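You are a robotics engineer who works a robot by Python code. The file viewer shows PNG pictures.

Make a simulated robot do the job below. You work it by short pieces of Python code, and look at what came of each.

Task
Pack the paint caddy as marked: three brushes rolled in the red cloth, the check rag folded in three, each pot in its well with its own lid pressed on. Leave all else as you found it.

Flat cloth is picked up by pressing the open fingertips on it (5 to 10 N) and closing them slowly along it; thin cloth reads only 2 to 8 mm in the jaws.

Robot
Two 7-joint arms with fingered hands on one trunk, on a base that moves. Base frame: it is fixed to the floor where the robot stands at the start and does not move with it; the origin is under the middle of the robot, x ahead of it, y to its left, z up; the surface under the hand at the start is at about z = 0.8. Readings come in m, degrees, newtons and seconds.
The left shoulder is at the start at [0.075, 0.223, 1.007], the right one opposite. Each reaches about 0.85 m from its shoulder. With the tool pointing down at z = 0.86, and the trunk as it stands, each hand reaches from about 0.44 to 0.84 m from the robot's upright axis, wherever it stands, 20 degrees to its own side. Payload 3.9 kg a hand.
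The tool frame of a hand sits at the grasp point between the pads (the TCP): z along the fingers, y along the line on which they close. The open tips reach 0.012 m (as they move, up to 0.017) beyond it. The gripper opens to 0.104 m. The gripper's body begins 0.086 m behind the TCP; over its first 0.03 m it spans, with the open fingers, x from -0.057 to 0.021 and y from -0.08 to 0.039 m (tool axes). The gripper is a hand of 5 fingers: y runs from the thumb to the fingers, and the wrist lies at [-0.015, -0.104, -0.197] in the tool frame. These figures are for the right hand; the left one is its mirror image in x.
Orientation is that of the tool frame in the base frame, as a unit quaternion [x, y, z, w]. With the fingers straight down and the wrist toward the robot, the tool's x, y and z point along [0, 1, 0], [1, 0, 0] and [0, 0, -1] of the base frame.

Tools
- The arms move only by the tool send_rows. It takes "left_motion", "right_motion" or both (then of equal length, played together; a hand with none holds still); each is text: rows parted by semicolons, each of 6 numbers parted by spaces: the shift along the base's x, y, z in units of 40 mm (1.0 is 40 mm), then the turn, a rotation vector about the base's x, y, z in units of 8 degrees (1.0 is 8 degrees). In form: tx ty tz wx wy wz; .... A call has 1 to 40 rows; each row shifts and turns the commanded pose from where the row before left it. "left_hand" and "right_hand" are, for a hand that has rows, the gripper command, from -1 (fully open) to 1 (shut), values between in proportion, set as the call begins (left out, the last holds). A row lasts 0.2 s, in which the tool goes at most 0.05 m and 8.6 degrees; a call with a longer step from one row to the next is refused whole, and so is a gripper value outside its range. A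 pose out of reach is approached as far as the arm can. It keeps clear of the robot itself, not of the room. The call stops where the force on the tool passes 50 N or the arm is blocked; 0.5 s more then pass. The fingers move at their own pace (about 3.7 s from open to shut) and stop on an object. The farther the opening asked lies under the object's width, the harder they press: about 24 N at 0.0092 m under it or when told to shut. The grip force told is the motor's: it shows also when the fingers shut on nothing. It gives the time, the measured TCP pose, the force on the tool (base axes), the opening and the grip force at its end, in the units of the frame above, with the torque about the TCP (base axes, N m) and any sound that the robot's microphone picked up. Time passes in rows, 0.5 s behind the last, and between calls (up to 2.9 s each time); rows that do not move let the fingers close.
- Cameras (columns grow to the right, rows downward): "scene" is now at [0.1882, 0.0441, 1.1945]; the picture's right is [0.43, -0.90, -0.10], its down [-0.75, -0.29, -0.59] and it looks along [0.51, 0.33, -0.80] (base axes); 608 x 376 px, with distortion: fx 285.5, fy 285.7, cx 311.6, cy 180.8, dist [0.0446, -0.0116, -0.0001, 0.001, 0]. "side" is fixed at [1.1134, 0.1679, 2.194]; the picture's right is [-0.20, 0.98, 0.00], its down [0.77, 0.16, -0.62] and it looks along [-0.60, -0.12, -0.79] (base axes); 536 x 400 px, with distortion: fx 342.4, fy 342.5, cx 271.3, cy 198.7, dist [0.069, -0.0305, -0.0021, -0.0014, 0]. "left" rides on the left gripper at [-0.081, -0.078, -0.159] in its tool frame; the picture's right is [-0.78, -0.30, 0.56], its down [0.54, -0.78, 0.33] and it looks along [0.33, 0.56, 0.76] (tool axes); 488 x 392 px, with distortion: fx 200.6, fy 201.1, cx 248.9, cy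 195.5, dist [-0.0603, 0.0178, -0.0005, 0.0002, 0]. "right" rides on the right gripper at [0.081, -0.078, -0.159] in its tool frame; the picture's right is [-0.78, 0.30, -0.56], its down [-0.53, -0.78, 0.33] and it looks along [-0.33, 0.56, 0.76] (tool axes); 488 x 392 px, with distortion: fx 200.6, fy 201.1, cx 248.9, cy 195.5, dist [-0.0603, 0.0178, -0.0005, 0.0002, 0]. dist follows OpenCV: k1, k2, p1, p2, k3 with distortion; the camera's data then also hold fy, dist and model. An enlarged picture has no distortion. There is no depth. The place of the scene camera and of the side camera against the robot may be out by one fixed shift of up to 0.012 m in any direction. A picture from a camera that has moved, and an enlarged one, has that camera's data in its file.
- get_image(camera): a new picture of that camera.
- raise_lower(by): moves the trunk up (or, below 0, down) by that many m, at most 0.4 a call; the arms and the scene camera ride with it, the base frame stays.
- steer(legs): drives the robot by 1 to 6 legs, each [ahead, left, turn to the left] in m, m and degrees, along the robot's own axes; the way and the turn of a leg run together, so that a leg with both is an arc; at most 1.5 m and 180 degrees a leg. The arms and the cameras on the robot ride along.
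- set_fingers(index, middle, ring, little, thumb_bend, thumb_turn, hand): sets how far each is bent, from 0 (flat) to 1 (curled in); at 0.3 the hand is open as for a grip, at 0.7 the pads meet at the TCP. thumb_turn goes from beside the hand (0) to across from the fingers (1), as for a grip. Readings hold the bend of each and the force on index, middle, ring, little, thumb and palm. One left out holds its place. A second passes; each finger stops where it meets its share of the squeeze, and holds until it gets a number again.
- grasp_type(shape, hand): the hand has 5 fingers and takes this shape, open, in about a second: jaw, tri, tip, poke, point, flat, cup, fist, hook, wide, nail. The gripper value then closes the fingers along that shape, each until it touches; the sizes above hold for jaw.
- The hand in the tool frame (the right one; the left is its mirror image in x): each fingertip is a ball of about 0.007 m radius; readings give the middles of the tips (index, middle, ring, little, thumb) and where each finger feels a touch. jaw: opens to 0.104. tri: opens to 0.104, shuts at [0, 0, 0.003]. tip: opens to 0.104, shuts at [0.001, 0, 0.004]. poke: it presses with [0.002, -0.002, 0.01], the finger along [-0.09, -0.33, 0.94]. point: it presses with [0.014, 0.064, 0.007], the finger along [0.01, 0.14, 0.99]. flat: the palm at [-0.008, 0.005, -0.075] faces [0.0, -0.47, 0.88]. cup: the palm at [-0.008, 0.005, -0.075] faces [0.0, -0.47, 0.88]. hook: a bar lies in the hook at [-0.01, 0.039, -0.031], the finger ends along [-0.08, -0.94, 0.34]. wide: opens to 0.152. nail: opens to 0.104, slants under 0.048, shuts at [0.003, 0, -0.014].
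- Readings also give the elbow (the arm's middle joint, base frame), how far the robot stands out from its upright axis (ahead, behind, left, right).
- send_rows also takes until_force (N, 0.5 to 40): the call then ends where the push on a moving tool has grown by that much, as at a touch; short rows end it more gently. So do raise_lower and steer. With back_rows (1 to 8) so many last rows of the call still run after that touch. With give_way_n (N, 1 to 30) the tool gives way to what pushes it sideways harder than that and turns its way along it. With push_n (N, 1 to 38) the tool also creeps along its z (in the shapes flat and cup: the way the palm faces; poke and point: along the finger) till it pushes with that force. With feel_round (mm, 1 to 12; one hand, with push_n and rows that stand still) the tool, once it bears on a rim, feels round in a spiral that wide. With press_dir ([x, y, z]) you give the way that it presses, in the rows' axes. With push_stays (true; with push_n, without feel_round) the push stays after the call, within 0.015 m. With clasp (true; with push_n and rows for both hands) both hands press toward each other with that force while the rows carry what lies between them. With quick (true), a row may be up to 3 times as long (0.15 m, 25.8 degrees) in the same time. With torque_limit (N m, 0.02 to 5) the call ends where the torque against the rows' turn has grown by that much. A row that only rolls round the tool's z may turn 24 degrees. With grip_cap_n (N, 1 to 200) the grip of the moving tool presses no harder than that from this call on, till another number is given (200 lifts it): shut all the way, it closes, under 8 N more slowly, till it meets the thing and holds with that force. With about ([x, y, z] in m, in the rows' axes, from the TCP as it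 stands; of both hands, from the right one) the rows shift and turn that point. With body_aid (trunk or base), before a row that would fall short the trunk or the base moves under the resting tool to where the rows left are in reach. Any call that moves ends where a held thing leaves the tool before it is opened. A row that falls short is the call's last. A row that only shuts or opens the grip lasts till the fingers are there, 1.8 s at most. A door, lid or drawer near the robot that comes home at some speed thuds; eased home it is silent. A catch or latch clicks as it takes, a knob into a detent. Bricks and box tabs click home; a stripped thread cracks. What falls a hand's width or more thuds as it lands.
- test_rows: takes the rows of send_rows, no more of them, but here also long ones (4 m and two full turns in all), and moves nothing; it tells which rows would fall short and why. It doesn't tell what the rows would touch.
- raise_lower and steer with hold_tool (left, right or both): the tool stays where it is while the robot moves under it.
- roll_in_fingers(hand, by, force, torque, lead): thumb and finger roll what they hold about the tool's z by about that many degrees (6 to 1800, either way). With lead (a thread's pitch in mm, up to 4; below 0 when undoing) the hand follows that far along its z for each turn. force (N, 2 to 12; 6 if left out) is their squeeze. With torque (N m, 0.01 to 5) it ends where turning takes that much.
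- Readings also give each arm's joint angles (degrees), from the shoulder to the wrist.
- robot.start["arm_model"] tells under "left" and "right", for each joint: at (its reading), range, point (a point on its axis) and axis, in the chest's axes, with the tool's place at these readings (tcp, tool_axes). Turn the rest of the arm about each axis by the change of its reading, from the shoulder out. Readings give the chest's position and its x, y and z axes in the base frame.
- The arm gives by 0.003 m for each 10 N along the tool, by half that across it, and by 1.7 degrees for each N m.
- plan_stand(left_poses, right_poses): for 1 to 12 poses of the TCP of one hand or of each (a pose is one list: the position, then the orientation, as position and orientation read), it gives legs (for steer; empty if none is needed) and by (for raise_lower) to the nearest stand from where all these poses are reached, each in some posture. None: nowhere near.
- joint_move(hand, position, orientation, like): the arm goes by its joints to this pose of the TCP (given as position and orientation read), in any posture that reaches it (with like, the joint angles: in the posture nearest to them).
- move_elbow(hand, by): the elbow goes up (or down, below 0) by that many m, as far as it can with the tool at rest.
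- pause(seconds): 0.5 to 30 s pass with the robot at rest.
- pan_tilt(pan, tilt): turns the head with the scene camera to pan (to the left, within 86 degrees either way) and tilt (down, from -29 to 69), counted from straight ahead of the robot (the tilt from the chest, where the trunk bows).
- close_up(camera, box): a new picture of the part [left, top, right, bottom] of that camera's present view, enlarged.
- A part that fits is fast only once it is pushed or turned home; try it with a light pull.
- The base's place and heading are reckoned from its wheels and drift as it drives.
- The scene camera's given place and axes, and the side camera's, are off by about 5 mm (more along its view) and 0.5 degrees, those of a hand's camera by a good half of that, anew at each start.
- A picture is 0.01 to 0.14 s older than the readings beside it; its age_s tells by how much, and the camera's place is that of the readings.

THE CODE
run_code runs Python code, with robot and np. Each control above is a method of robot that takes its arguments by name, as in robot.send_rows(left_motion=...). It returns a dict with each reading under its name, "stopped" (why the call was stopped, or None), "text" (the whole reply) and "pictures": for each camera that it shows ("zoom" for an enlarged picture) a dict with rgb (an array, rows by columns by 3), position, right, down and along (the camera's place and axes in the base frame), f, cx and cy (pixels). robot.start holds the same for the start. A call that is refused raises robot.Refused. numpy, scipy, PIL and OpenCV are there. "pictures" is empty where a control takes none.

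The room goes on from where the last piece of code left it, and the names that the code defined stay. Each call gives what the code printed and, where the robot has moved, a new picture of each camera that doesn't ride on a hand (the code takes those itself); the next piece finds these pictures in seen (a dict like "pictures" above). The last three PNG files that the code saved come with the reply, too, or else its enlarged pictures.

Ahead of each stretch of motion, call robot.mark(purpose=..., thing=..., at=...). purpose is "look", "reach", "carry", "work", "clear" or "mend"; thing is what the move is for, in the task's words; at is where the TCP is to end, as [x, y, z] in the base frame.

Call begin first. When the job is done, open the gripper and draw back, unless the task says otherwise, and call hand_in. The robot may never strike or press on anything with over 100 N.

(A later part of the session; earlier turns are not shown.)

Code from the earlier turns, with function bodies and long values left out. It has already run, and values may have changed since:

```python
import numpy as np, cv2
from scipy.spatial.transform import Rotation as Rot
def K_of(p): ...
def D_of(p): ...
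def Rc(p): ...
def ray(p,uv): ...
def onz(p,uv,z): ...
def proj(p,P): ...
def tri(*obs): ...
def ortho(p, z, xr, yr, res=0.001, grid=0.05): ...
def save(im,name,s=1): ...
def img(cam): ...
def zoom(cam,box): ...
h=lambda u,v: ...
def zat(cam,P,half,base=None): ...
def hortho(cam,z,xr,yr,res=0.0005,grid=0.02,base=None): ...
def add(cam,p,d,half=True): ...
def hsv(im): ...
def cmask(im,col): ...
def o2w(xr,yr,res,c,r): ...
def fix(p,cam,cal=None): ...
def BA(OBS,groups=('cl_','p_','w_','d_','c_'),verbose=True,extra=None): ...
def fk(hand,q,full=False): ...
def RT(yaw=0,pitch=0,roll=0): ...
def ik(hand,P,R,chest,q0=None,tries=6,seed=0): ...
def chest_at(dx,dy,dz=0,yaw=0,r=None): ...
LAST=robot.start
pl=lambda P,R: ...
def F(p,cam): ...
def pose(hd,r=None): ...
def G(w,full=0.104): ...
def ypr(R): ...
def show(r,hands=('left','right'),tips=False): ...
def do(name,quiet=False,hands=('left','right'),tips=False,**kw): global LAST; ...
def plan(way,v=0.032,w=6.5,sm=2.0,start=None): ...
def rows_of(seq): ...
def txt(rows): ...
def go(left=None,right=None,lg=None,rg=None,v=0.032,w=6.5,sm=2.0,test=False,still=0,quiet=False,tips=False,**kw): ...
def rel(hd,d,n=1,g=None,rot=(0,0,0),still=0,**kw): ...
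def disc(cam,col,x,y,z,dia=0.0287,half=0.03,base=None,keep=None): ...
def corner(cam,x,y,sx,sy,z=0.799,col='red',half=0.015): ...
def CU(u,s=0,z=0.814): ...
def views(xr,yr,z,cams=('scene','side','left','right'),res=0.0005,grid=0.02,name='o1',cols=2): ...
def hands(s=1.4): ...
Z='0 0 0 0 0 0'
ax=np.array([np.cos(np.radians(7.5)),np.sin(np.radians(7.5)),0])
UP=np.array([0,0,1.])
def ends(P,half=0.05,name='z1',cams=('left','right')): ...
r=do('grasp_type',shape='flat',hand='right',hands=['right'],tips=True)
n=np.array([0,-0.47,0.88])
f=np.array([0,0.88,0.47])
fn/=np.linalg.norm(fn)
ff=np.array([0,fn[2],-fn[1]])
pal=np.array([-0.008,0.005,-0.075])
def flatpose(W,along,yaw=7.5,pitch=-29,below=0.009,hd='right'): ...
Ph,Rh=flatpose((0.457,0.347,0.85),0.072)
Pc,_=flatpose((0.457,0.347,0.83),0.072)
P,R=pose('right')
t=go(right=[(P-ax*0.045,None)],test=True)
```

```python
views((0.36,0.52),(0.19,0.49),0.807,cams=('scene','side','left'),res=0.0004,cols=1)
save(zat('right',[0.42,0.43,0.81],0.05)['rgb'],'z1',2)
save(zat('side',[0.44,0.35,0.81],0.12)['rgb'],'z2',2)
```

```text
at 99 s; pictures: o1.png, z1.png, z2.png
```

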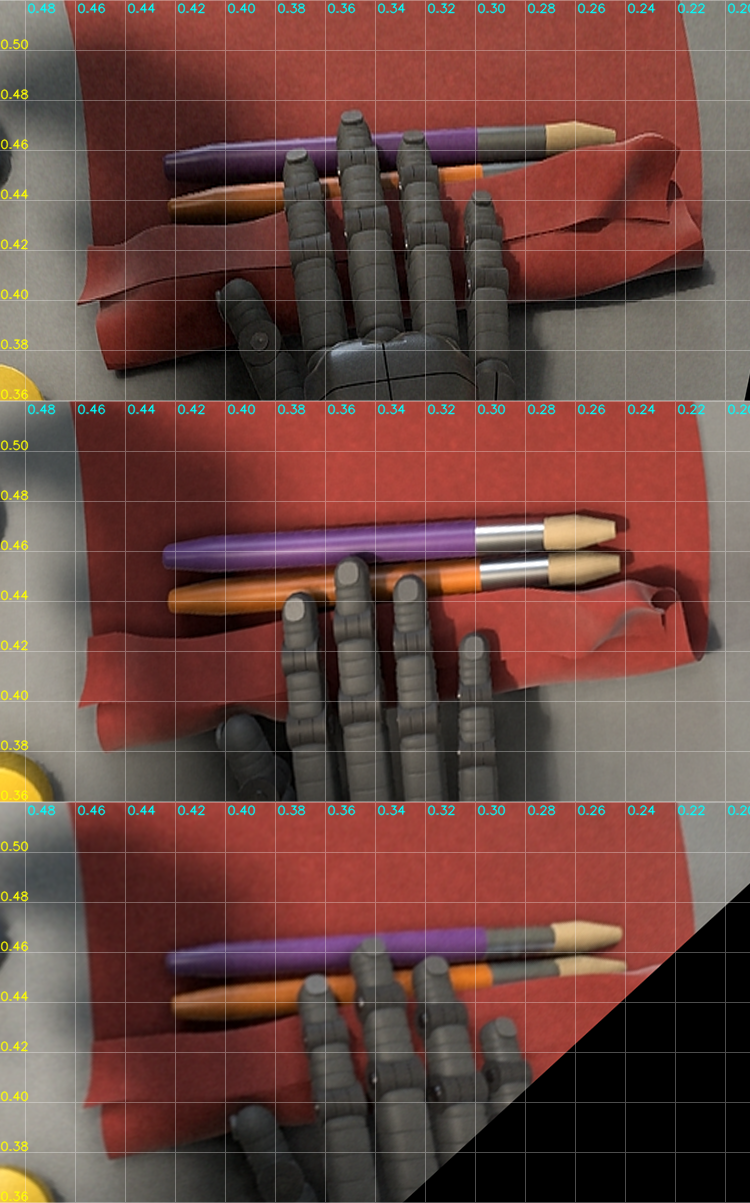

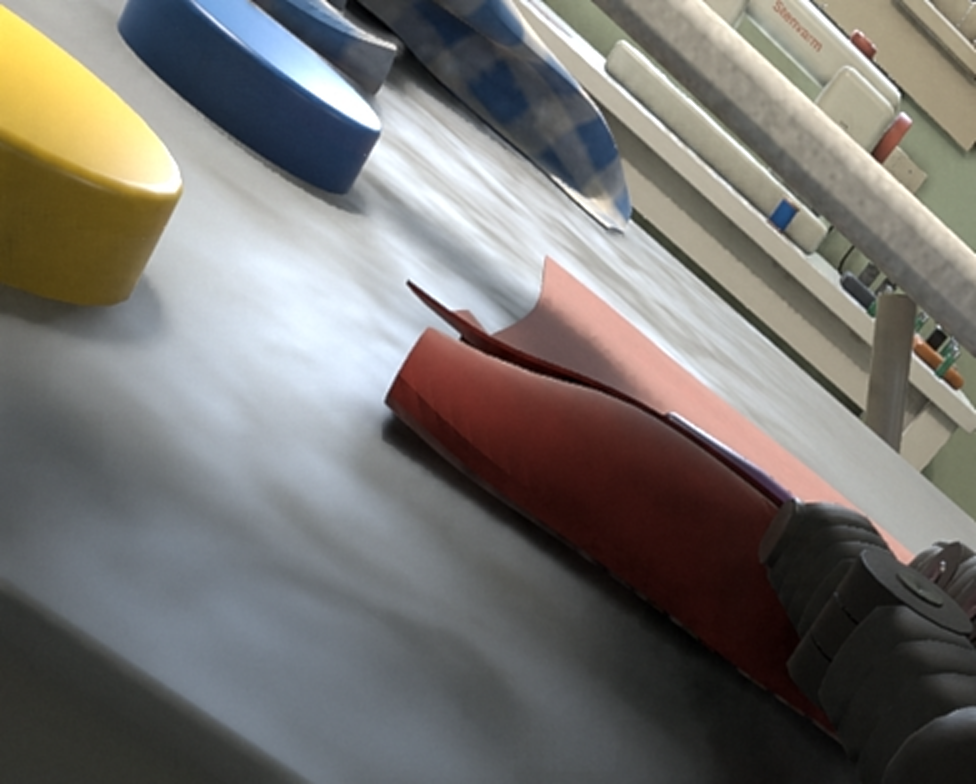

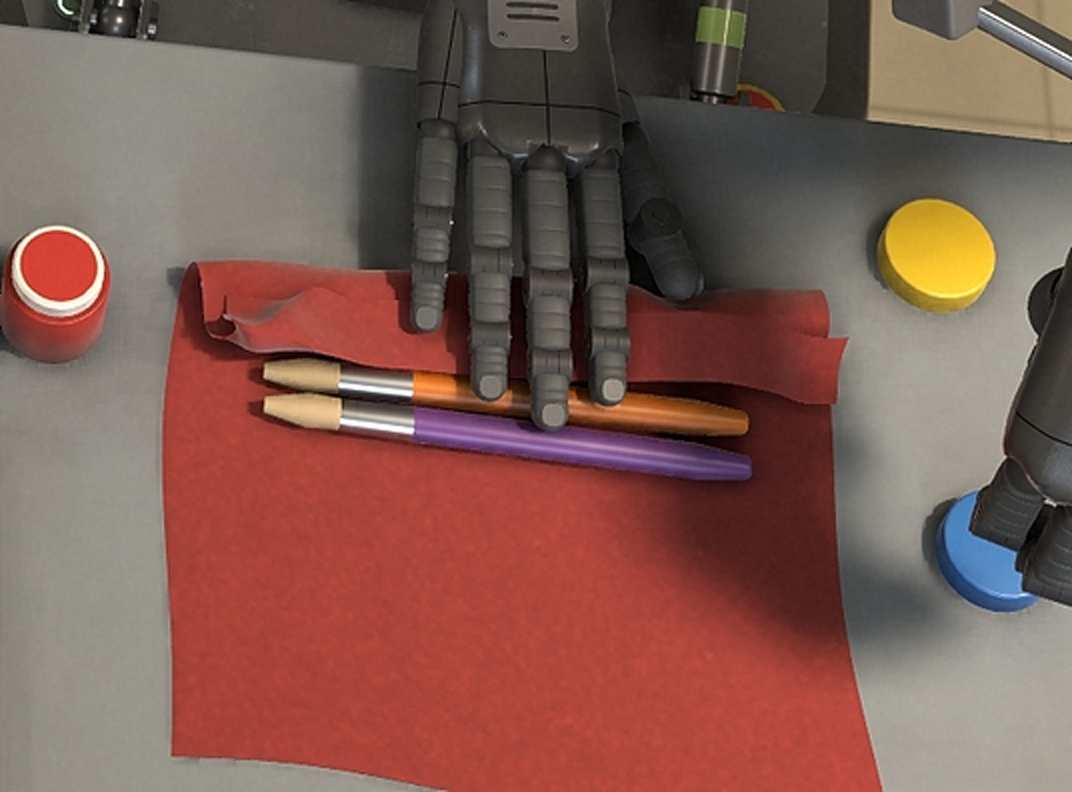

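```python
def about(P,R,C,dR): return np.array(C)+dR.apply(P-np.array(C)),dR*R
P,R=pose('right'); sy=np.array([-ax[1],ax[0],0])
P2,R2=about(P,R,(0.41,0.345,0.814),Rot.from_rotvec(sy*np.radians(-1.5)))
robot.mark(purpose='mend',thing='red cloth flap over the brushes',at=(P2+ax*0.018).tolist())
go(right=[(P2+ax*0.003,R2),(P2+ax*0.018,R2)],v=0.004,w=1,sm=1,push_n=2); print(LAST['right_wrist_torque'])
views((0.36,0.52),(0.19,0.49),0.807,cams=('scene','side','left'),res=0.0004,cols=1)
save(zat('side',[0.44,0.35,0.81],0.12)['rgb'],'z2',2)
```

```text
t 100.7 stopped: None | base [-0.0906, 0.3283, 0.2] chest z 1.0146
  right [0.3897 0.349  0.7498] [  7.4 -30.7   0.4] F [-1.0, -0.2, 1.6] open 0.096 grip 0.1 ff [0.2, 0.1, 0.1, 0.0, 0.0, 0.1] q [110, 7, -126, 125, -165, 96, -51]
  note: ["right joints allow a turn about the tool's z of: [310.0, -10.0]"]
[-0.03, -0.13, -0.01]
at 101 s; pictures: scene, side, o1.png, z2.png
```

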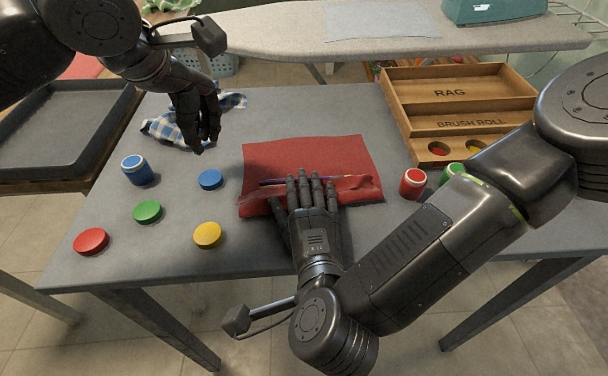

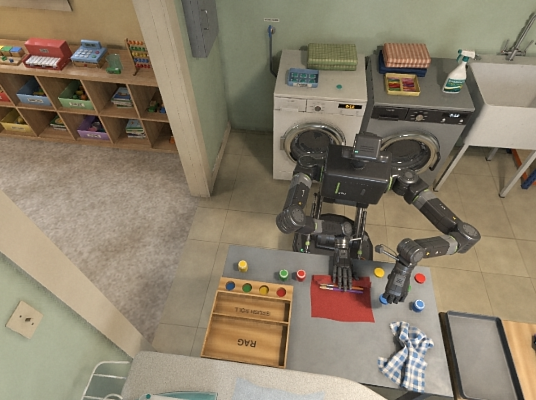

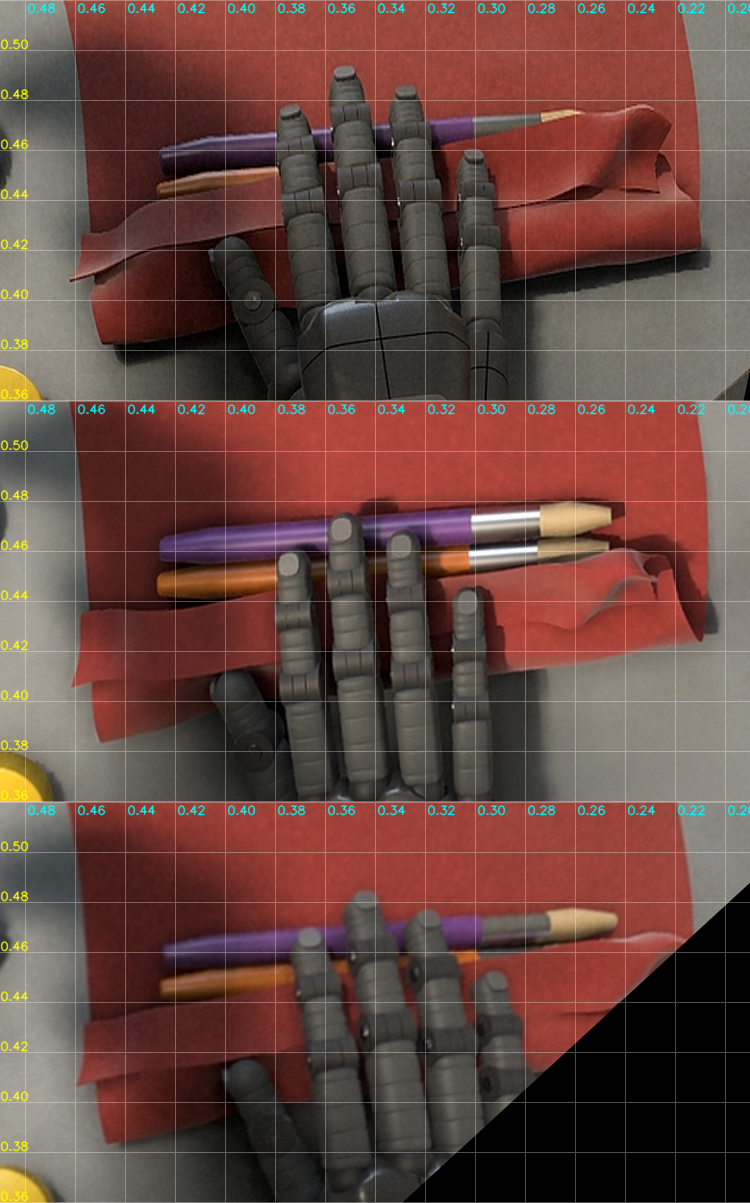

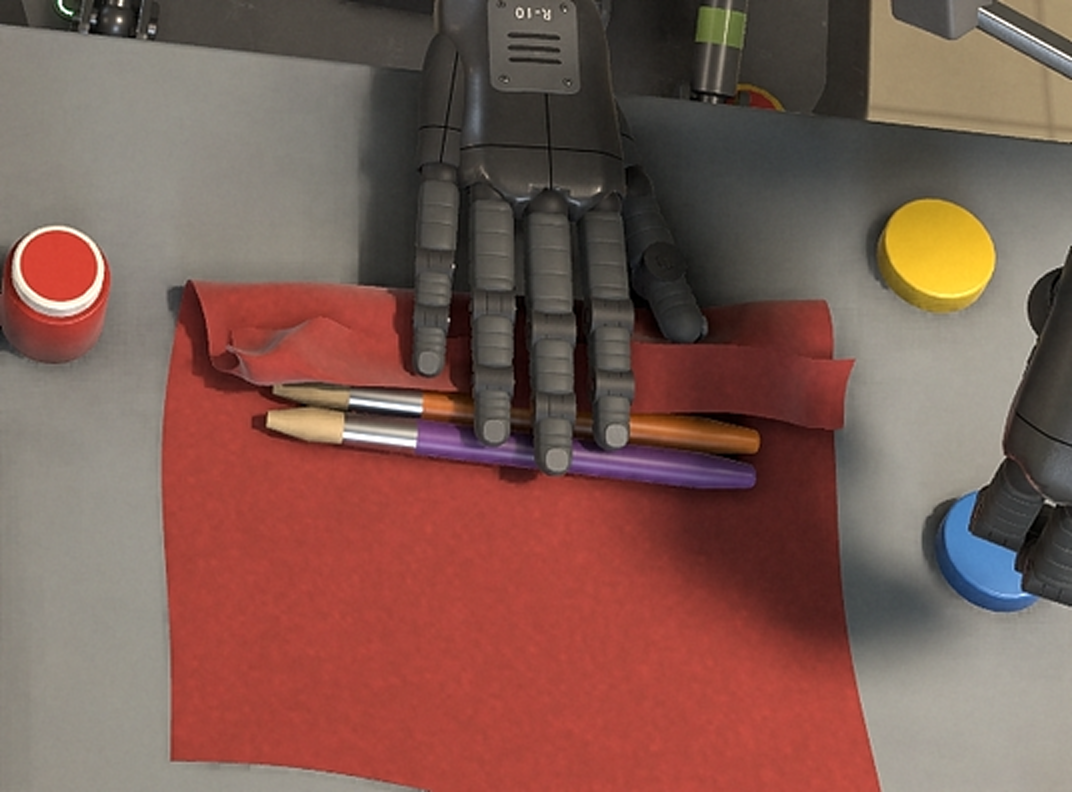

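```python
P,R=pose('right')
go(right=[(P+ax*0.024,None)],v=0.004,sm=1,push_n=2); print(LAST['right_wrist_torque'])
views((0.37,0.53),(0.19,0.49),0.807,cams=('scene','side','left'),res=0.0004,cols=1)
save(zat('side',[0.45,0.35,0.81],0.12)['rgb'],'z2',2)
```

```text
t 103.0 stopped: None | base [-0.0906, 0.3283, 0.2] chest z 1.0139
  right [0.4134 0.3518 0.7515] [  7.3 -30.6   0.5] F [-1.0, -0.2, 1.3] open 0.096 grip 0.0 ff [0.0, 0.1, 0.0, 0.0, 0.1, 0.1] q [112, 7, -127, 122, -164, 90, -51]
  note: ["right joints allow a turn about the tool's z of: [310.0, -10.0]"]
[0.04, -0.14, 0.02]
at 103 s; pictures: scene, side, o1.png, z2.png
```

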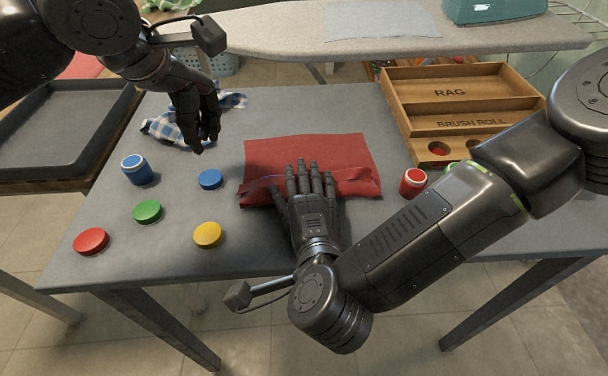

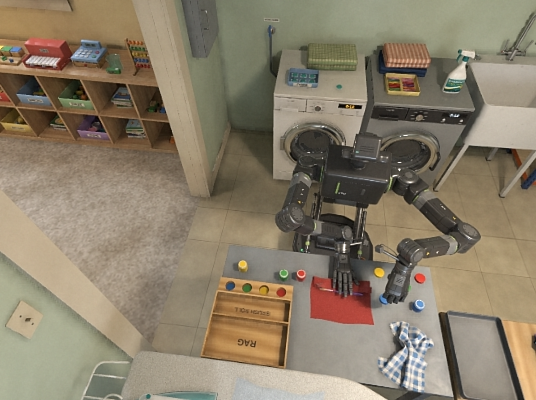

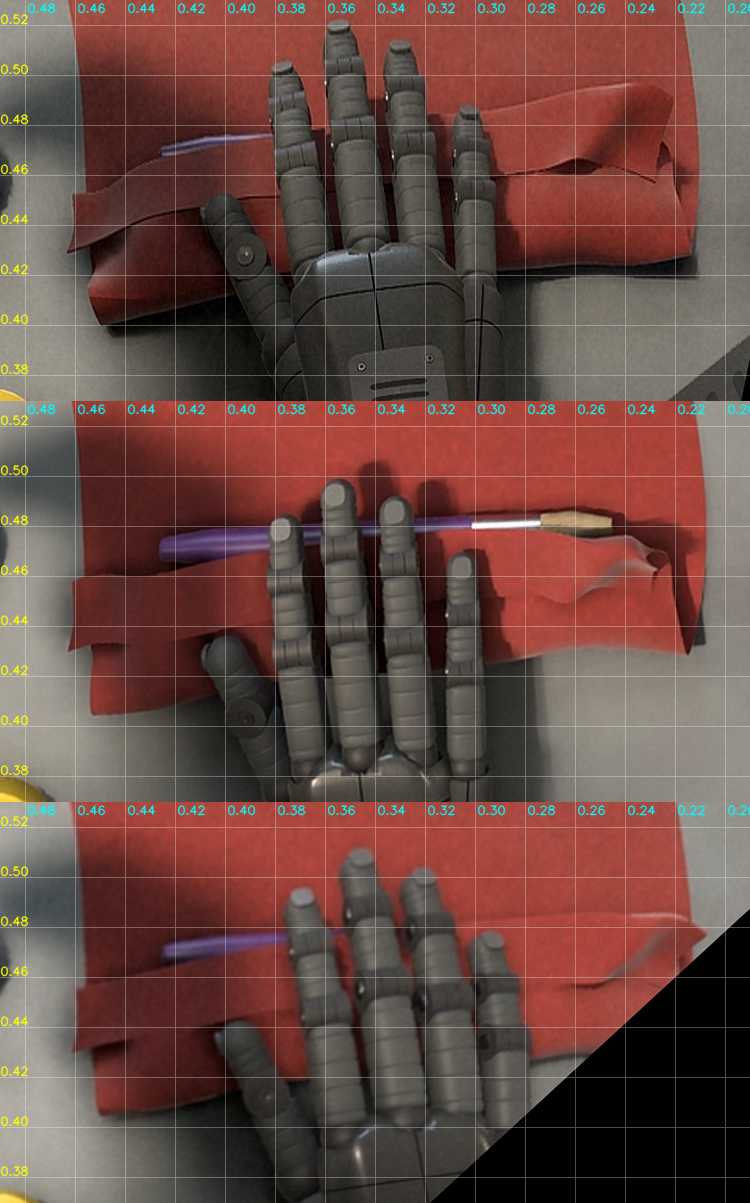

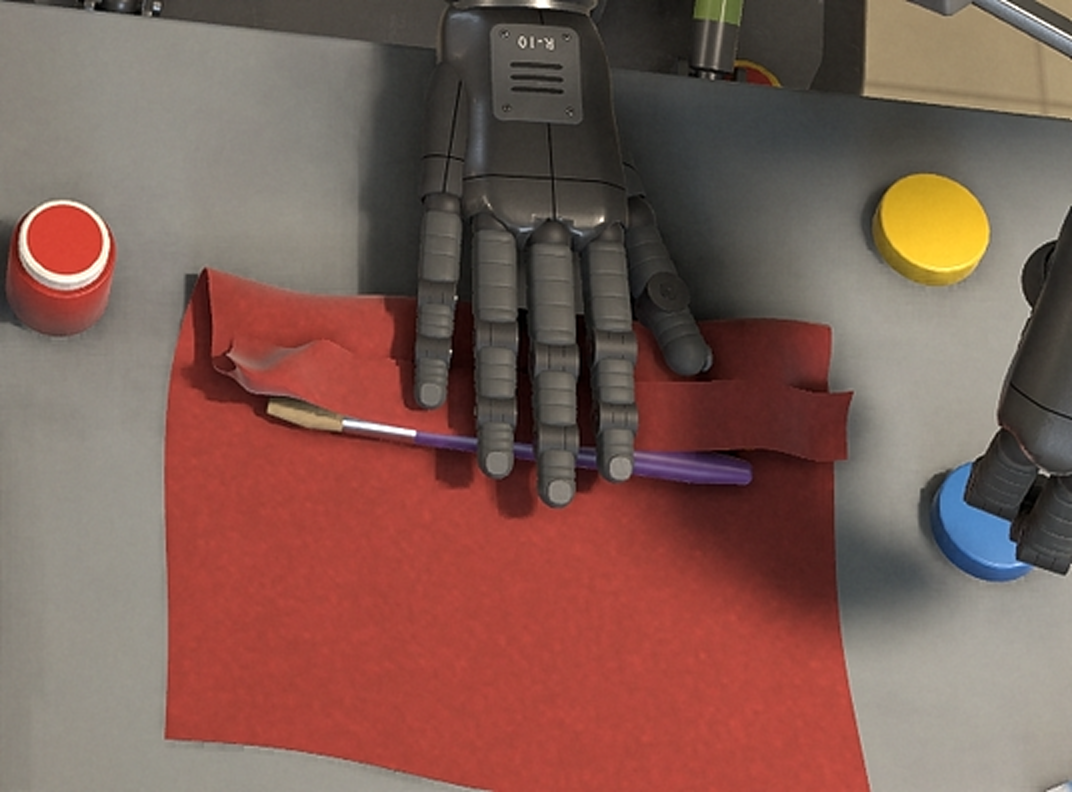

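```python
views((0.53,0.63),(0.19,0.50),0.801,cams=('scene','side','left'),res=0.0003,cols=1,grid=0.01)
ch=chest_at(*LAST['robot x, y, heading'][:2],0,0.2)
for rel_ in (90,80,70):
    out=[]
    for hd,sg,P in(('left',-1,(0.565,0.435)),('right',1,(0.588,0.255))):
        for dx,z,pt in((0,0.812,0),(-0.1,0.93,0),(-0.29,0.83,0)):
            s=ik(hd,(P[0]+dx,P[1]+dx*0.08,z),RT(5+sg*rel_),ch,q0=[90,30,sg*-70*-1*-1 if False else -70,60,100*(-sg),90*sg,-60]); out.append((hd[0],int(s[0]),s[1].round().astype(int).tolist()))
    print(rel_); [print('  ',o) for o in out]
```

```text
90
   ('l', 34, [94, 22, -65, 52, 101, -81, -59])
   ('l', 29, [100, 34, -61, 83, 105, -86, -34])
   ('l', 12, [64, 40, -39, 131, 87, -89, -8])
   ('r', 19, [97, 3, -49, 22, -94, 91, 101])
   ('r', 24, [102, 26, -63, 70, -72, 90, 132])
   ('r', 20, [133, 49, -121, 123, 127, -43, -41])
80
   ('l', 40, [92, 25, -66, 60, 97, -75, -45])
   ('l', 33, [100, 36, -62, 88, 101, -81, -23])
   ('l', 8, [63, 40, -38, 135, 81, -89, 3])
   ('r', 27, [91, 9, -47, 38, -97, 87, 118])
   ('r', 23, [96, 26, -53, 76, -83, 91, 145])
   ('r', 17, [127, 53, -113, 127, 112, -43, -22])
70
   ('l', 45, [92, 28, -68, 67, 93, -69, -32])
   ('l', 36, [101, 38, -64, 93, 96, -78, -10])
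   ('l', 5, [64, 41, -40, 139, 74, -89, 14])
   ('r', 31, [87, 13, -45, 49, -102, 83, 131])
   ('r', 26, [132, 32, -114, 81, 138, -56, -39])
   ('r', 13, [116, 56, -100, 131, 97, -49, -2])
at 103 s; pictures: o1.png
```

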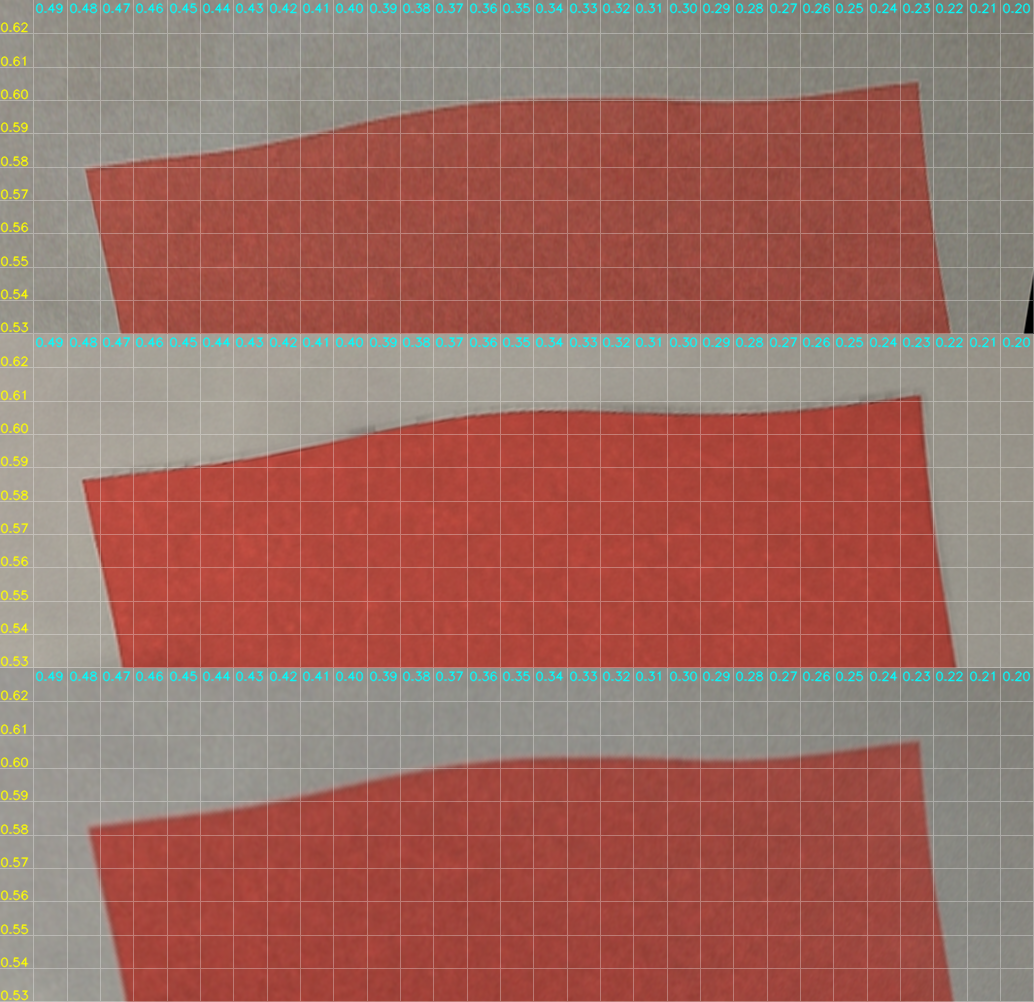

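```python
robot.mark(purpose='clear',thing='brush roll',at=[0.46,0.26,0.90])
P,R=pose('right')
go(right=[(P+UP*0.035,None),((0.46,0.27,0.885),RT(10,-12))],v=[0.012,0.03])
do('grasp_type',shape='jaw',hand='right',quiet=True)
ch=chest_at(*LAST['robot x, y, heading'][:2],0,0.2)
Rr=RT(90);Pr=(0.587,0.254,0.91)
s=ik('right',Pr,Rr,ch,q0=[100,15,-70,45,100,-85,-60],tries=1); print(s)
def jpath(hd,q1):
    q0=np.array(LAST[hd+'_joint angles'])
    for t in np.linspace(0,1,11):
        P,T,pts,_=fk(hd,q0+(q1-q0)*t,True); W=lambda p:(ch[0]+ch[1]@p).round(3)
        print(round(t,1),'tcp',W(P),'wrist',W(pts[5]),'cam',W(P+T@np.array([0.081*(1 if hd=='right' else -1),-0.078,-0.159])),'elbow',W(pts[3]))
jpath('right',s[1])
```

```text
t 105.8 stopped: None | base [-0.0906, 0.3283, 0.2] chest z 1.0139
  right [0.4612 0.27   0.8851] [  9.9 -12.    0. ] F [-0.2, 0.0, 0.0] open 0.096 grip 0.1 ff [0.0, 0.1, 0.0, 0.0, 0.0, 0.1] q [136, 30, -118, 118, -122, 60, -89]
  note: ["right joints allow a turn about the tool's z of: [310.0, -40.0]"]
(np.float64(22.10452761686753), array([108.209697  ,   6.4606972 , -66.55725724,  24.10452762,
       105.00883544, -91.75786611, -68.78336836]), array([0.31328194, 0.08533484, 1.04053825]))
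0.0 tcp [0.46  0.268 0.886] wrist [0.321 0.229 1.057] cam [0.338 0.329 1.025] elbow [ 0.238 -0.046  1.155]
0.1 tcp [0.441 0.352 0.904] wrist [0.356 0.243 1.08 ] cam [0.373 0.348 1.086] elbow [ 0.25  -0.033  1.147]
0.2 tcp [0.442 0.431 0.979] wrist [0.389 0.253 1.104] cam [0.421 0.342 1.152] elbow [ 0.261 -0.02   1.138]
0.3 tcp [0.48  0.47  1.093] wrist [0.421 0.257 1.127] cam [0.478 0.308 1.201] elbow [ 0.271 -0.007  1.129]
0.4 tcp [0.553 0.447 1.201] wrist [0.451 0.255 1.146] cam [0.532 0.254 1.215] elbow [0.28  0.007 1.118]
0.5 tcp [0.643 0.367 1.257] wrist [0.48  0.248 1.162] cam [0.57  0.199 1.191] elbow [0.288 0.02  1.106]
0.6 tcp [0.721 0.266 1.233] wrist [0.508 0.235 1.17 ] cam [0.582 0.164 1.141] elbow [0.295 0.033 1.094]
0.7 tcp [0.755 0.189 1.14 ] wrist [0.535 0.217 1.17 ] cam [0.57  0.157 1.089] elbow [0.301 0.046 1.082]
0.8 tcp [0.735 0.168 1.022] wrist [0.561 0.196 1.16 ] cam [0.544 0.169 1.058] elbow [0.307 0.059 1.068]
0.9 tcp [0.67  0.2   0.935] wrist [0.584 0.173 1.139] cam [0.518 0.182 1.055] elbow [0.31  0.072 1.055]
1.0 tcp [0.587 0.254 0.91 ] wrist [0.602 0.15  1.107] cam [0.506 0.176 1.069] elbow [0.313 0.085 1.041]
at 107 s; pictures: scene, side
```

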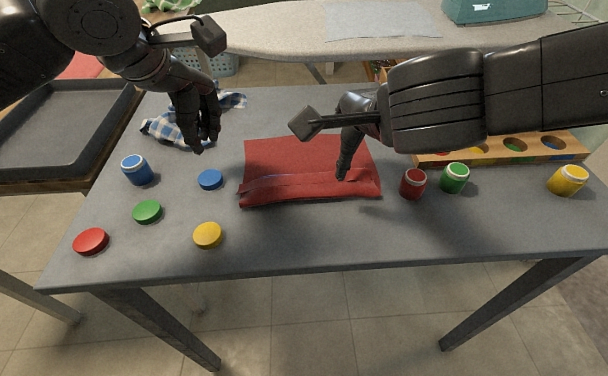

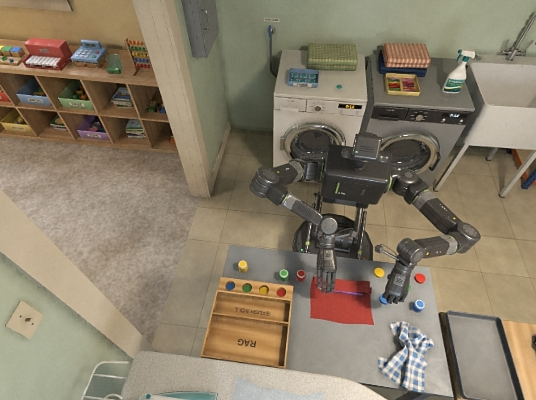

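```python
robot.mark(purpose='reach',thing='far corners of the red cloth',at=[0.587,0.254,0.815])
go(left=[((0.56,0.55,0.90),RT(-80))],right=[((0.52,0.20,0.96),RT(20,0))],lg=G(0.03),rg=G(0.03))
ch=chest_at(*LAST['robot x, y, heading'][:2],0,0.2)
Rr=RT(88);Pr=(0.57,0.22,0.95)
s=ik('right',Pr,Rr,ch,q0=[100,15,-70,45,100,-85,-60],tries=1); print(s); jpath('right',s[1])
try:
    do('joint_move',hand='right',position=list(Pr),orientation=[float(x) for x in Rr.as_quat()],like=[float(x) for x in s[1]])
except robot.Refused as e: print('refused',e)
```

```text
t 109.9 stopped: None | base [-0.0906, 0.3283, 0.2] chest z 1.0145
  left [0.5606 0.5492 0.9001] [-80.1  -0.    0.1] F [0.1, 0.1, -0.3] open 0.0297 grip 0.1 ff [0.1, 0.0, 0.0, 0.0, 0.0, 0.1] q [100, 32, -58, 51, 101, -93, -58]
  right [0.5207 0.1997 0.9606] [20.  0.  0.] F [-0.2, 0.0, 0.0] open 0.0302 grip 0.1 ff [0.1, 0.1, 0.1, 0.0, 0.0, 0.0] q [139, 36, -114, 92, -83, 56, -143]
  note: ["left joints allow a turn about the tool's z of: [20.0, -190.0]", "right joints allow a turn about the tool's z of: [130.0, -20.0]"]
(np.float64(22.562307787552257), array([110.74749511,  15.65737634, -69.90230047,  36.96277726,
       110.0885985 , -92.43769221, -61.1522057 ]), array([0.30484513, 0.03335619, 1.05358688]))
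0.0 tcp [0.52  0.198 0.962] wrist [0.426 0.148 1.159] cam [0.419 0.247 1.121] elbow [ 0.218 -0.072  1.161]
0.1 tcp [0.522 0.296 1.019] wrist [0.442 0.153 1.171] cam [0.442 0.258 1.192] elbow [ 0.23  -0.062  1.154]
0.2 tcp [0.54  0.353 1.114] wrist [0.458 0.157 1.182] cam [0.477 0.234 1.254] elbow [ 0.241 -0.051  1.146]
0.3 tcp [0.58  0.354 1.214] wrist [0.474 0.158 1.191] cam [0.518 0.183 1.285] elbow [ 0.252 -0.041  1.137]
0.4 tcp [0.637 0.302 1.282] wrist [0.489 0.158 1.197] cam [0.555 0.125 1.274] elbow [ 0.262 -0.03   1.127]
0.5 tcp [0.697 0.222 1.29 ] wrist [0.505 0.155 1.199] cam [0.578 0.082 1.226] elbow [ 0.271 -0.02   1.117]
0.6 tcp [0.741 0.149 1.235] wrist [0.52  0.15  1.198] cam [0.579 0.068 1.163] elbow [ 0.28  -0.009  1.105]
0.7 tcp [0.75  0.113 1.136] wrist [0.536 0.143 1.193] cam [0.56  0.083 1.108] elbow [2.870e-01 1.000e-03 1.093e+00]
0.8 tcp [0.719 0.124 1.034] wrist [0.552 0.134 1.183] cam [0.53  0.114 1.081] elbow [0.294 0.012 1.081]
0.9 tcp [0.652 0.169 0.966] wrist [0.567 0.125 1.168] cam [0.501 0.14  1.085] elbow [0.3   0.023 1.067]
1.0 tcp [0.57 0.22 0.95] wrist [0.581 0.115 1.147] cam [0.486 0.145 1.109] elbow [0.305 0.033 1.054]
t 116.4 stopped: None | base [-0.0906, 0.3283, 0.2] chest z 1.0138
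  left [0.5608 0.55   0.8995] [-80.    0.1   0.1] F [0.0, 0.1, -0.2] open 0.0297 grip 0.0 ff [0.0, 0.1, 0.1, 0.1, 0.1, 0.1] q [101, 32, -60, 52, 103, -92, -58]
  right [0.5707 0.2197 0.9505] [87.9  0.   0.1] F [-0.1, -0.2, 0.0] open 0.0302 grip 0.0 ff [0.1, 0.1, 0.0, 0.0, 0.1, 0.1] q [111, 16, -71, 37, 112, -92, -61]
at 116 s; pictures: scene, side
```

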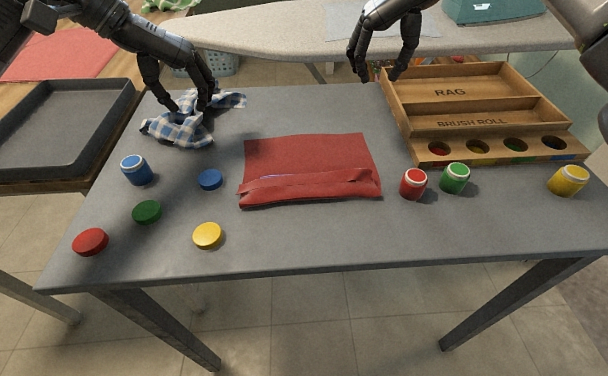

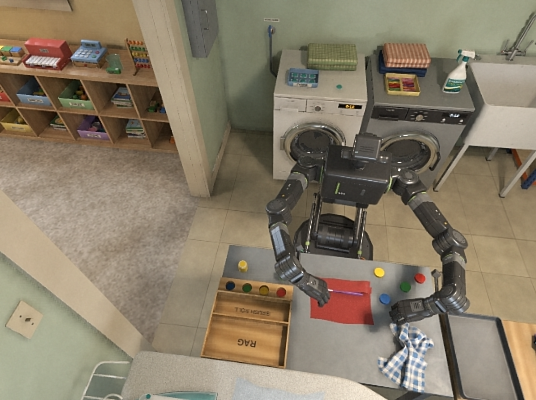

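```python
PL,RL=np.array([0.5735,0.4405,0.8145]),RT(-80); PR,RR=np.array([0.589,0.2545,0.8145]),RT(92)
go(left=[(PL+UP*0.04,RL),(PL,RL)],right=[(PR+UP*0.04,RR),(PR,RR)],v=[0.03,0.012],sm=1.5)
def pinch(hs=('left','right'),push=7,n=5):
    a={hd+'_motion':';'.join([Z]*3) for hd in hs}
    r=do('send_rows',push_n=push,hands=hs,**a); print('   torque',[r[hd+'_wrist_torque'] for hd in hs])
    a={hd+'_motion':';'.join([Z]*n) for hd in hs}; a.update({hd+'_hand':1 for hd in hs})
    r=do('send_rows',push_n=push,grip_cap_n=20,hands=hs,**a)
def pinchview():
    pl_,pr_=pose('left')[0],pose('right')[0]
    save(np.hstack([zat('left',pl_,0.04)['rgb'],zat('right',pr_,0.04)['rgb']]),'z2',1.3)
pinch(); pinchview(); save(zat('scene',[0.55,0.35,0.81],0.12)['rgb'],'z1',2)
```

```text
t 118.7 stopped: None | base [-0.0906, 0.3283, 0.2] chest z 1.0142
  left [0.5731 0.4396 0.8147] [-80.1  -0.3  -0.1] F [0.1, -0.2, 0.0] open 0.0297 grip 0.0 ff [0.0, 0.0, 0.0, 0.0, 0.0, 0.0] q [93, 22, -63, 53, 98, -79, -54]
  right [0.5889 0.2543 0.8139] [91.9  0.  -0.1] F [-0.1, -0.1, 0.1] open 0.0302 grip 0.1 ff [0.0, 0.0, 0.1, 0.1, 0.0, 0.0] q [99, 10, -70, 30, 106, -84, -73]
  note: ["left joints allow a turn about the tool's z of: [20.0, -180.0]", "right joints allow a turn about the tool's z of: [170.0, 0.0]"]
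t 119.7 stopped: None | base [-0.0906, 0.3283, 0.2] chest z 1.0146
  left [0.5732 0.4401 0.8121] [-80.   -0.4   0.1] F [-1.1, 0.8, 8.9] open 0.0307 grip 0.0 ff [0.0, 0.1, 0.0, 0.1, 1.8, 0.0] q [93, 22, -63, 53, 98, -79, -54]
  right [0.5884 0.2545 0.8119] [91.9 -0.1 -0.3] F [1.0, 0.2, 8.2] open 0.0309 grip 0.3 ff [0.0, 0.1, 0.1, 0.1, 0.1, 0.1] q [99, 9, -70, 29, 106, -84, -74]
  note: ["left joints allow a turn about the tool's z of: [20.0, -180.0]", "right joints allow a turn about the tool's z of: [170.0, 0.0]"]
   torque [[0.1, -0.02, 0.03], [-0.04, -0.03, 0.0]]
t 122.9 stopped: None | base [-0.0906, 0.3283, 0.2] chest z 1.0144
  left [0.5734 0.4389 0.8121] [-80.1  -0.8   0. ] F [-0.2, -2.2, 7.6] open 0.0017 grip 19.8 ff [0.1, 0.0, 0.1, 0.0, 0.0, 0.1] q [92, 22, -63, 53, 98, -79, -54]
  right [0.5885 0.2555 0.8122] [91.9 -0.3 -0.2] F [0.1, 1.4, 6.7] open 0.0034 grip 20.1 ff [0.4, 0.0, 0.1, 0.1, 0.0, 0.1] q [99, 9, -70, 29, 106, -84, -74]
  note: ["left joints allow a turn about the tool's z of: [20.0, -180.0]", "right joints allow a turn about the tool's z of: [170.0, 0.0]"]
at 123 s; pictures: scene, side, z2.png, z1.png
```

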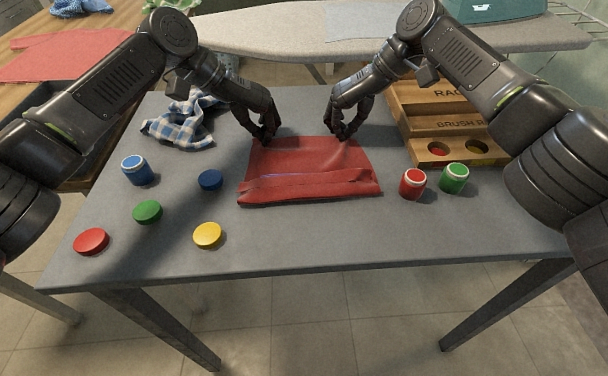

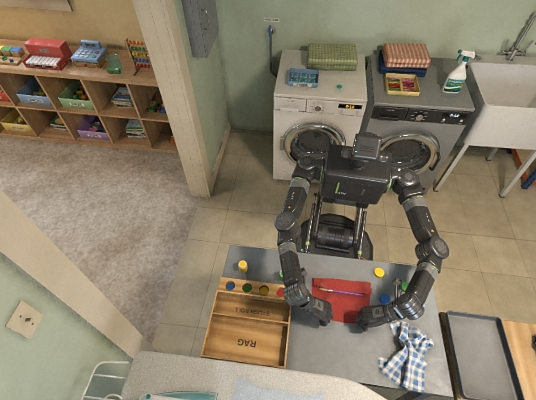

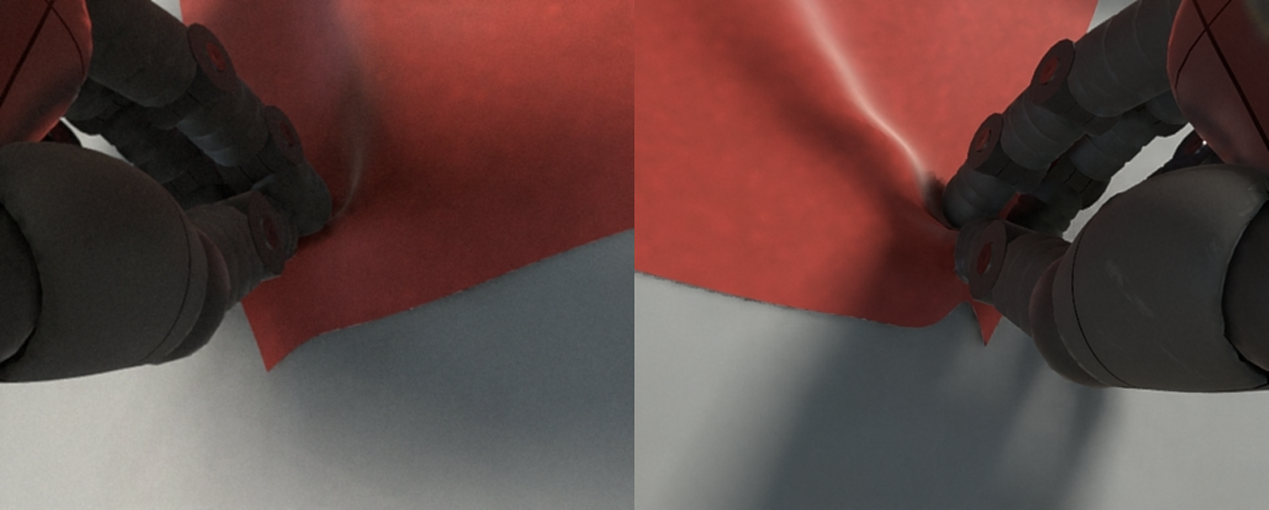

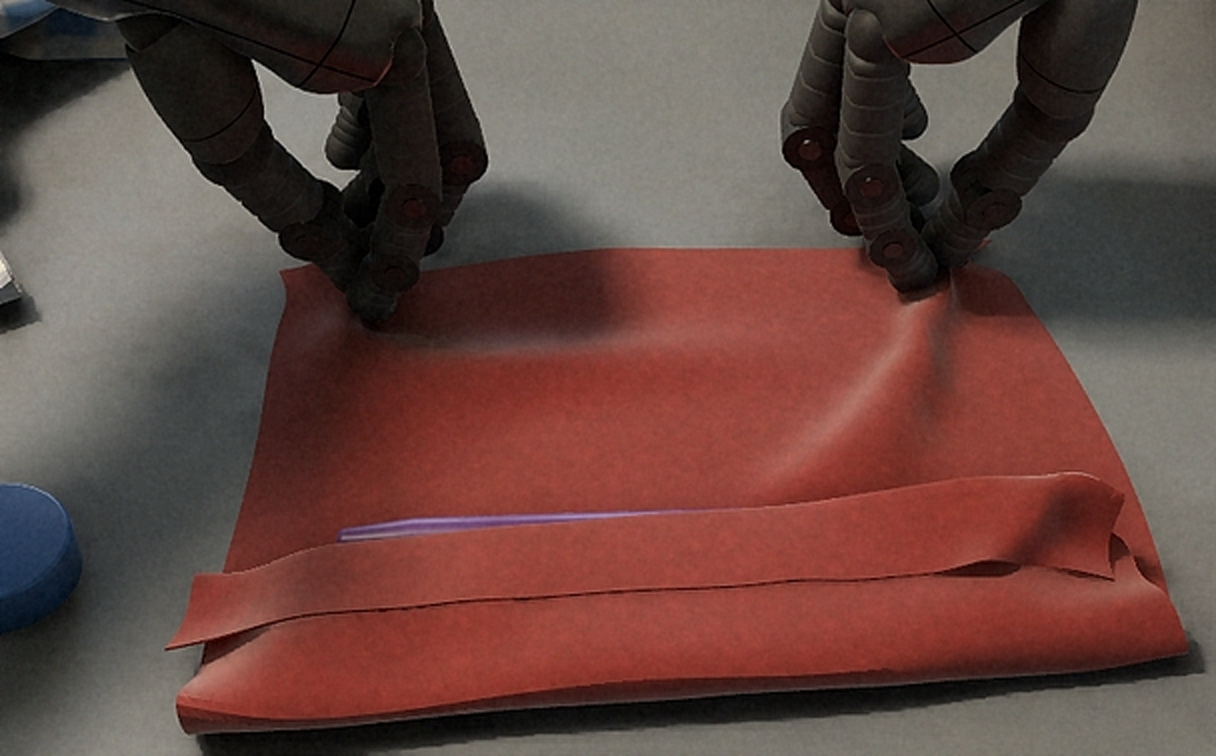

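```python
robot.mark(purpose='work',thing='wrap the red cloth round the brushes',at=[0.31,0.42,0.84])
ax=np.array([np.cos(np.radians(5)),np.sin(np.radians(5)),0]); sy=np.array([-ax[1],ax[0],0])
L0,R0=pose('left')[0]-sy*0.001,pose('right')[0]+sy*0.001
go(left=[(L0-ax*0.008+UP*0.04,None)],right=[(R0-ax*0.008+UP*0.04,None)],v=0.01,sm=1)
hands(); save(zat('scene',[0.55,0.35,0.82],0.12)['rgb'],'z1',2)
```

```text
t 124.1 stopped: stopped in row 5 (left hand): the held thing left the tool; the commanded pose is now the measured one | base [-0.0906, 0.3283, 0.2] chest z 1.0142
  left [0.5675 0.4394 0.8368] [-80.1  -0.3  -0. ] F [0.0, -0.1, -0.2] open 0.0013 grip 20.5 ff [0.0, 0.0, 0.0, 0.0, 0.1, 0.1] q [94, 23, -62, 56, 98, -81, -51]
  right [0.5827 0.2548 0.8359] [91.9  0.  -0.2] F [-0.2, -0.1, 0.1] open 0.0031 grip 20.2 ff [0.0, 0.1, 0.0, 0.0, 0.0, 0.0] q [100, 11, -69, 35, 106, -86, -69]
  note: ["left joints allow a turn about the tool's z of: [20.0, -180.0]", "right joints allow a turn about the tool's z of: [180.0, 0.0]", 'stopped in row 5 (left hand): the held thing left the tool; the commanded pose is now the measured one']
at 124 s; pictures: scene, side, h.png, z1.png
```

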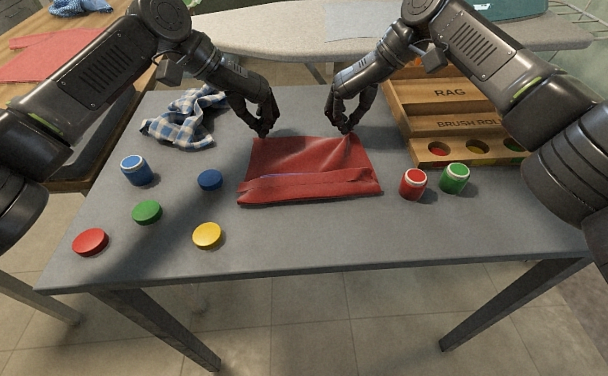

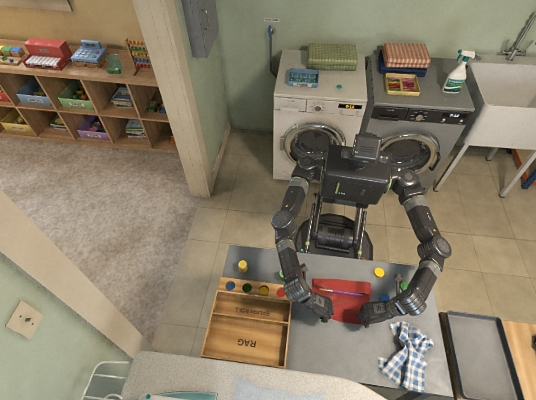

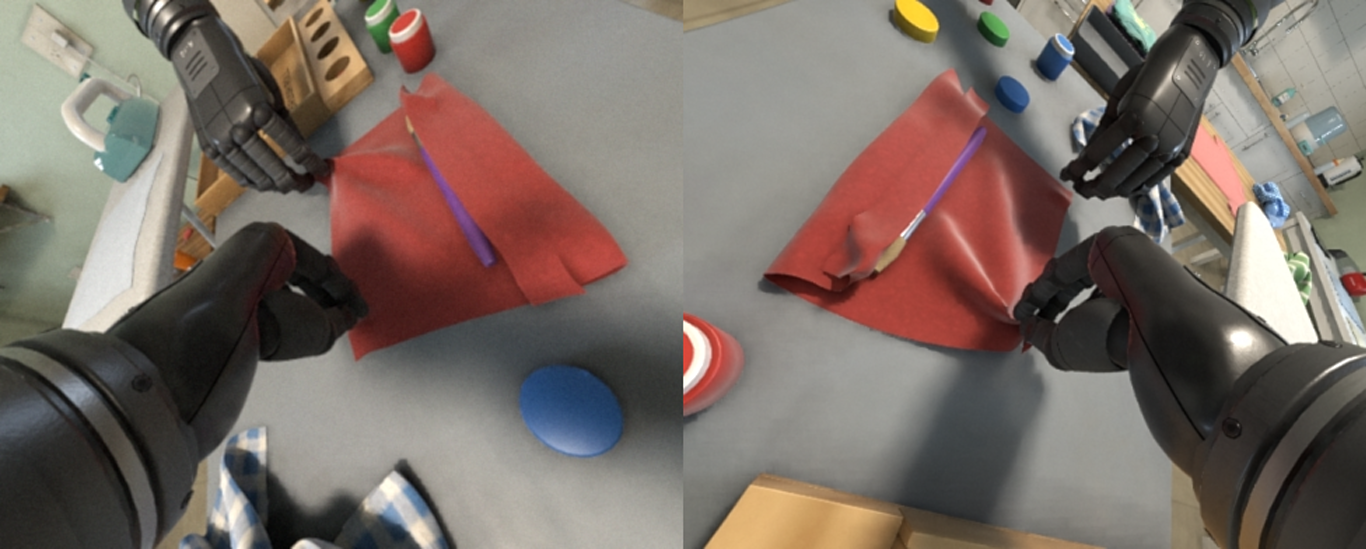

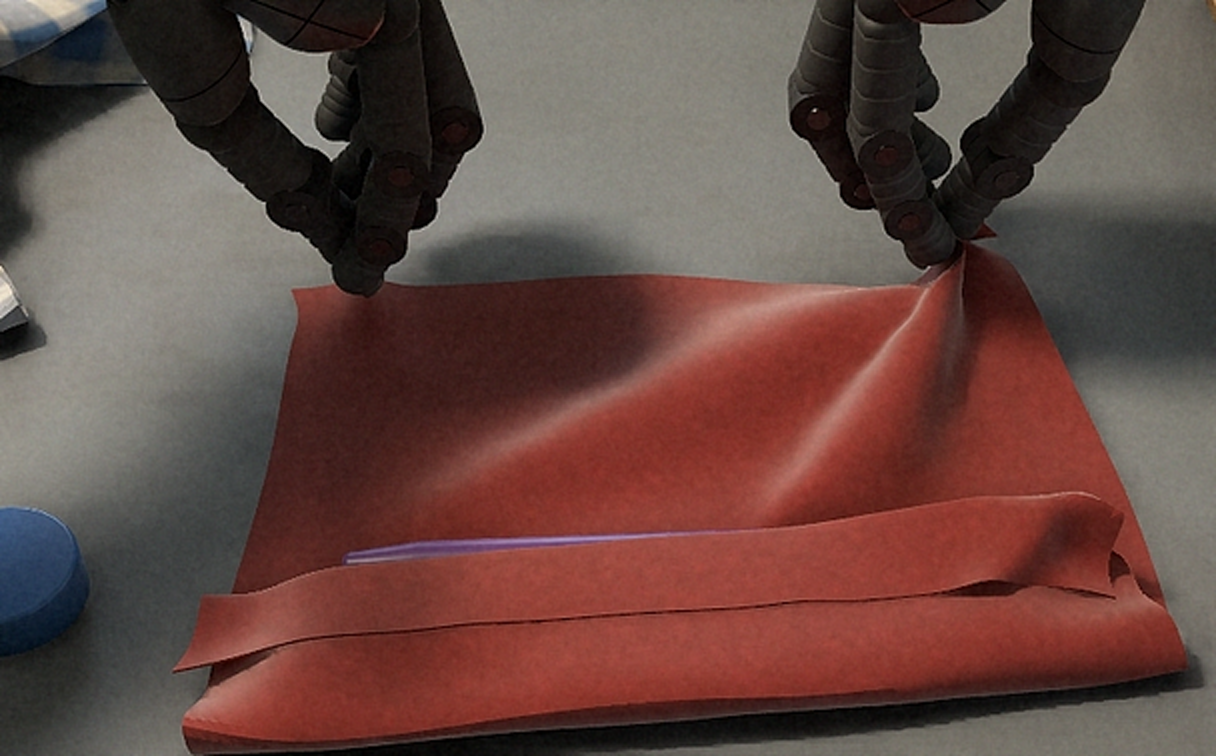

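```python
robot.mark(purpose='mend',thing='far left corner of the red cloth',at=[0.565,0.438,0.812])
go(left=[((0.564,0.438,0.83),RT(-83))],right=[(pose('right')[0]+sy*0.016-UP*0.009,None)],lg=G(0.036),v=0.004,sm=1,still=1)
views((0.51,0.61),(0.36,0.50),0.801,cams=('scene','side','left','right'),res=0.00025,cols=2,grid=0.01)
```

```text
t 125.7 stopped: None | base [-0.0906, 0.3283, 0.2] chest z 1.0142
  left [0.5641 0.4381 0.8297] [-82.7   0.1  -0.2] F [0.0, 0.0, -0.4] open 0.0357 grip 0.2 ff [0.0, 0.1, 0.0, 0.0, 0.0, 0.0] q [94, 23, -62, 55, 98, -82, -54]
  right [0.5812 0.2706 0.8272] [91.9  0.  -0.1] F [-0.3, -0.2, 0.1] open 0.0031 grip 20.5 ff [0.0, 0.1, 0.0, 0.0, 0.0, 0.1] q [99, 10, -69, 35, 105, -84, -68]
  note: ["left joints allow a turn about the tool's z of: [20.0, -180.0]", "right joints allow a turn about the tool's z of: [170.0, 0.0]"]
at 126 s; pictures: scene, side, o1.png
```

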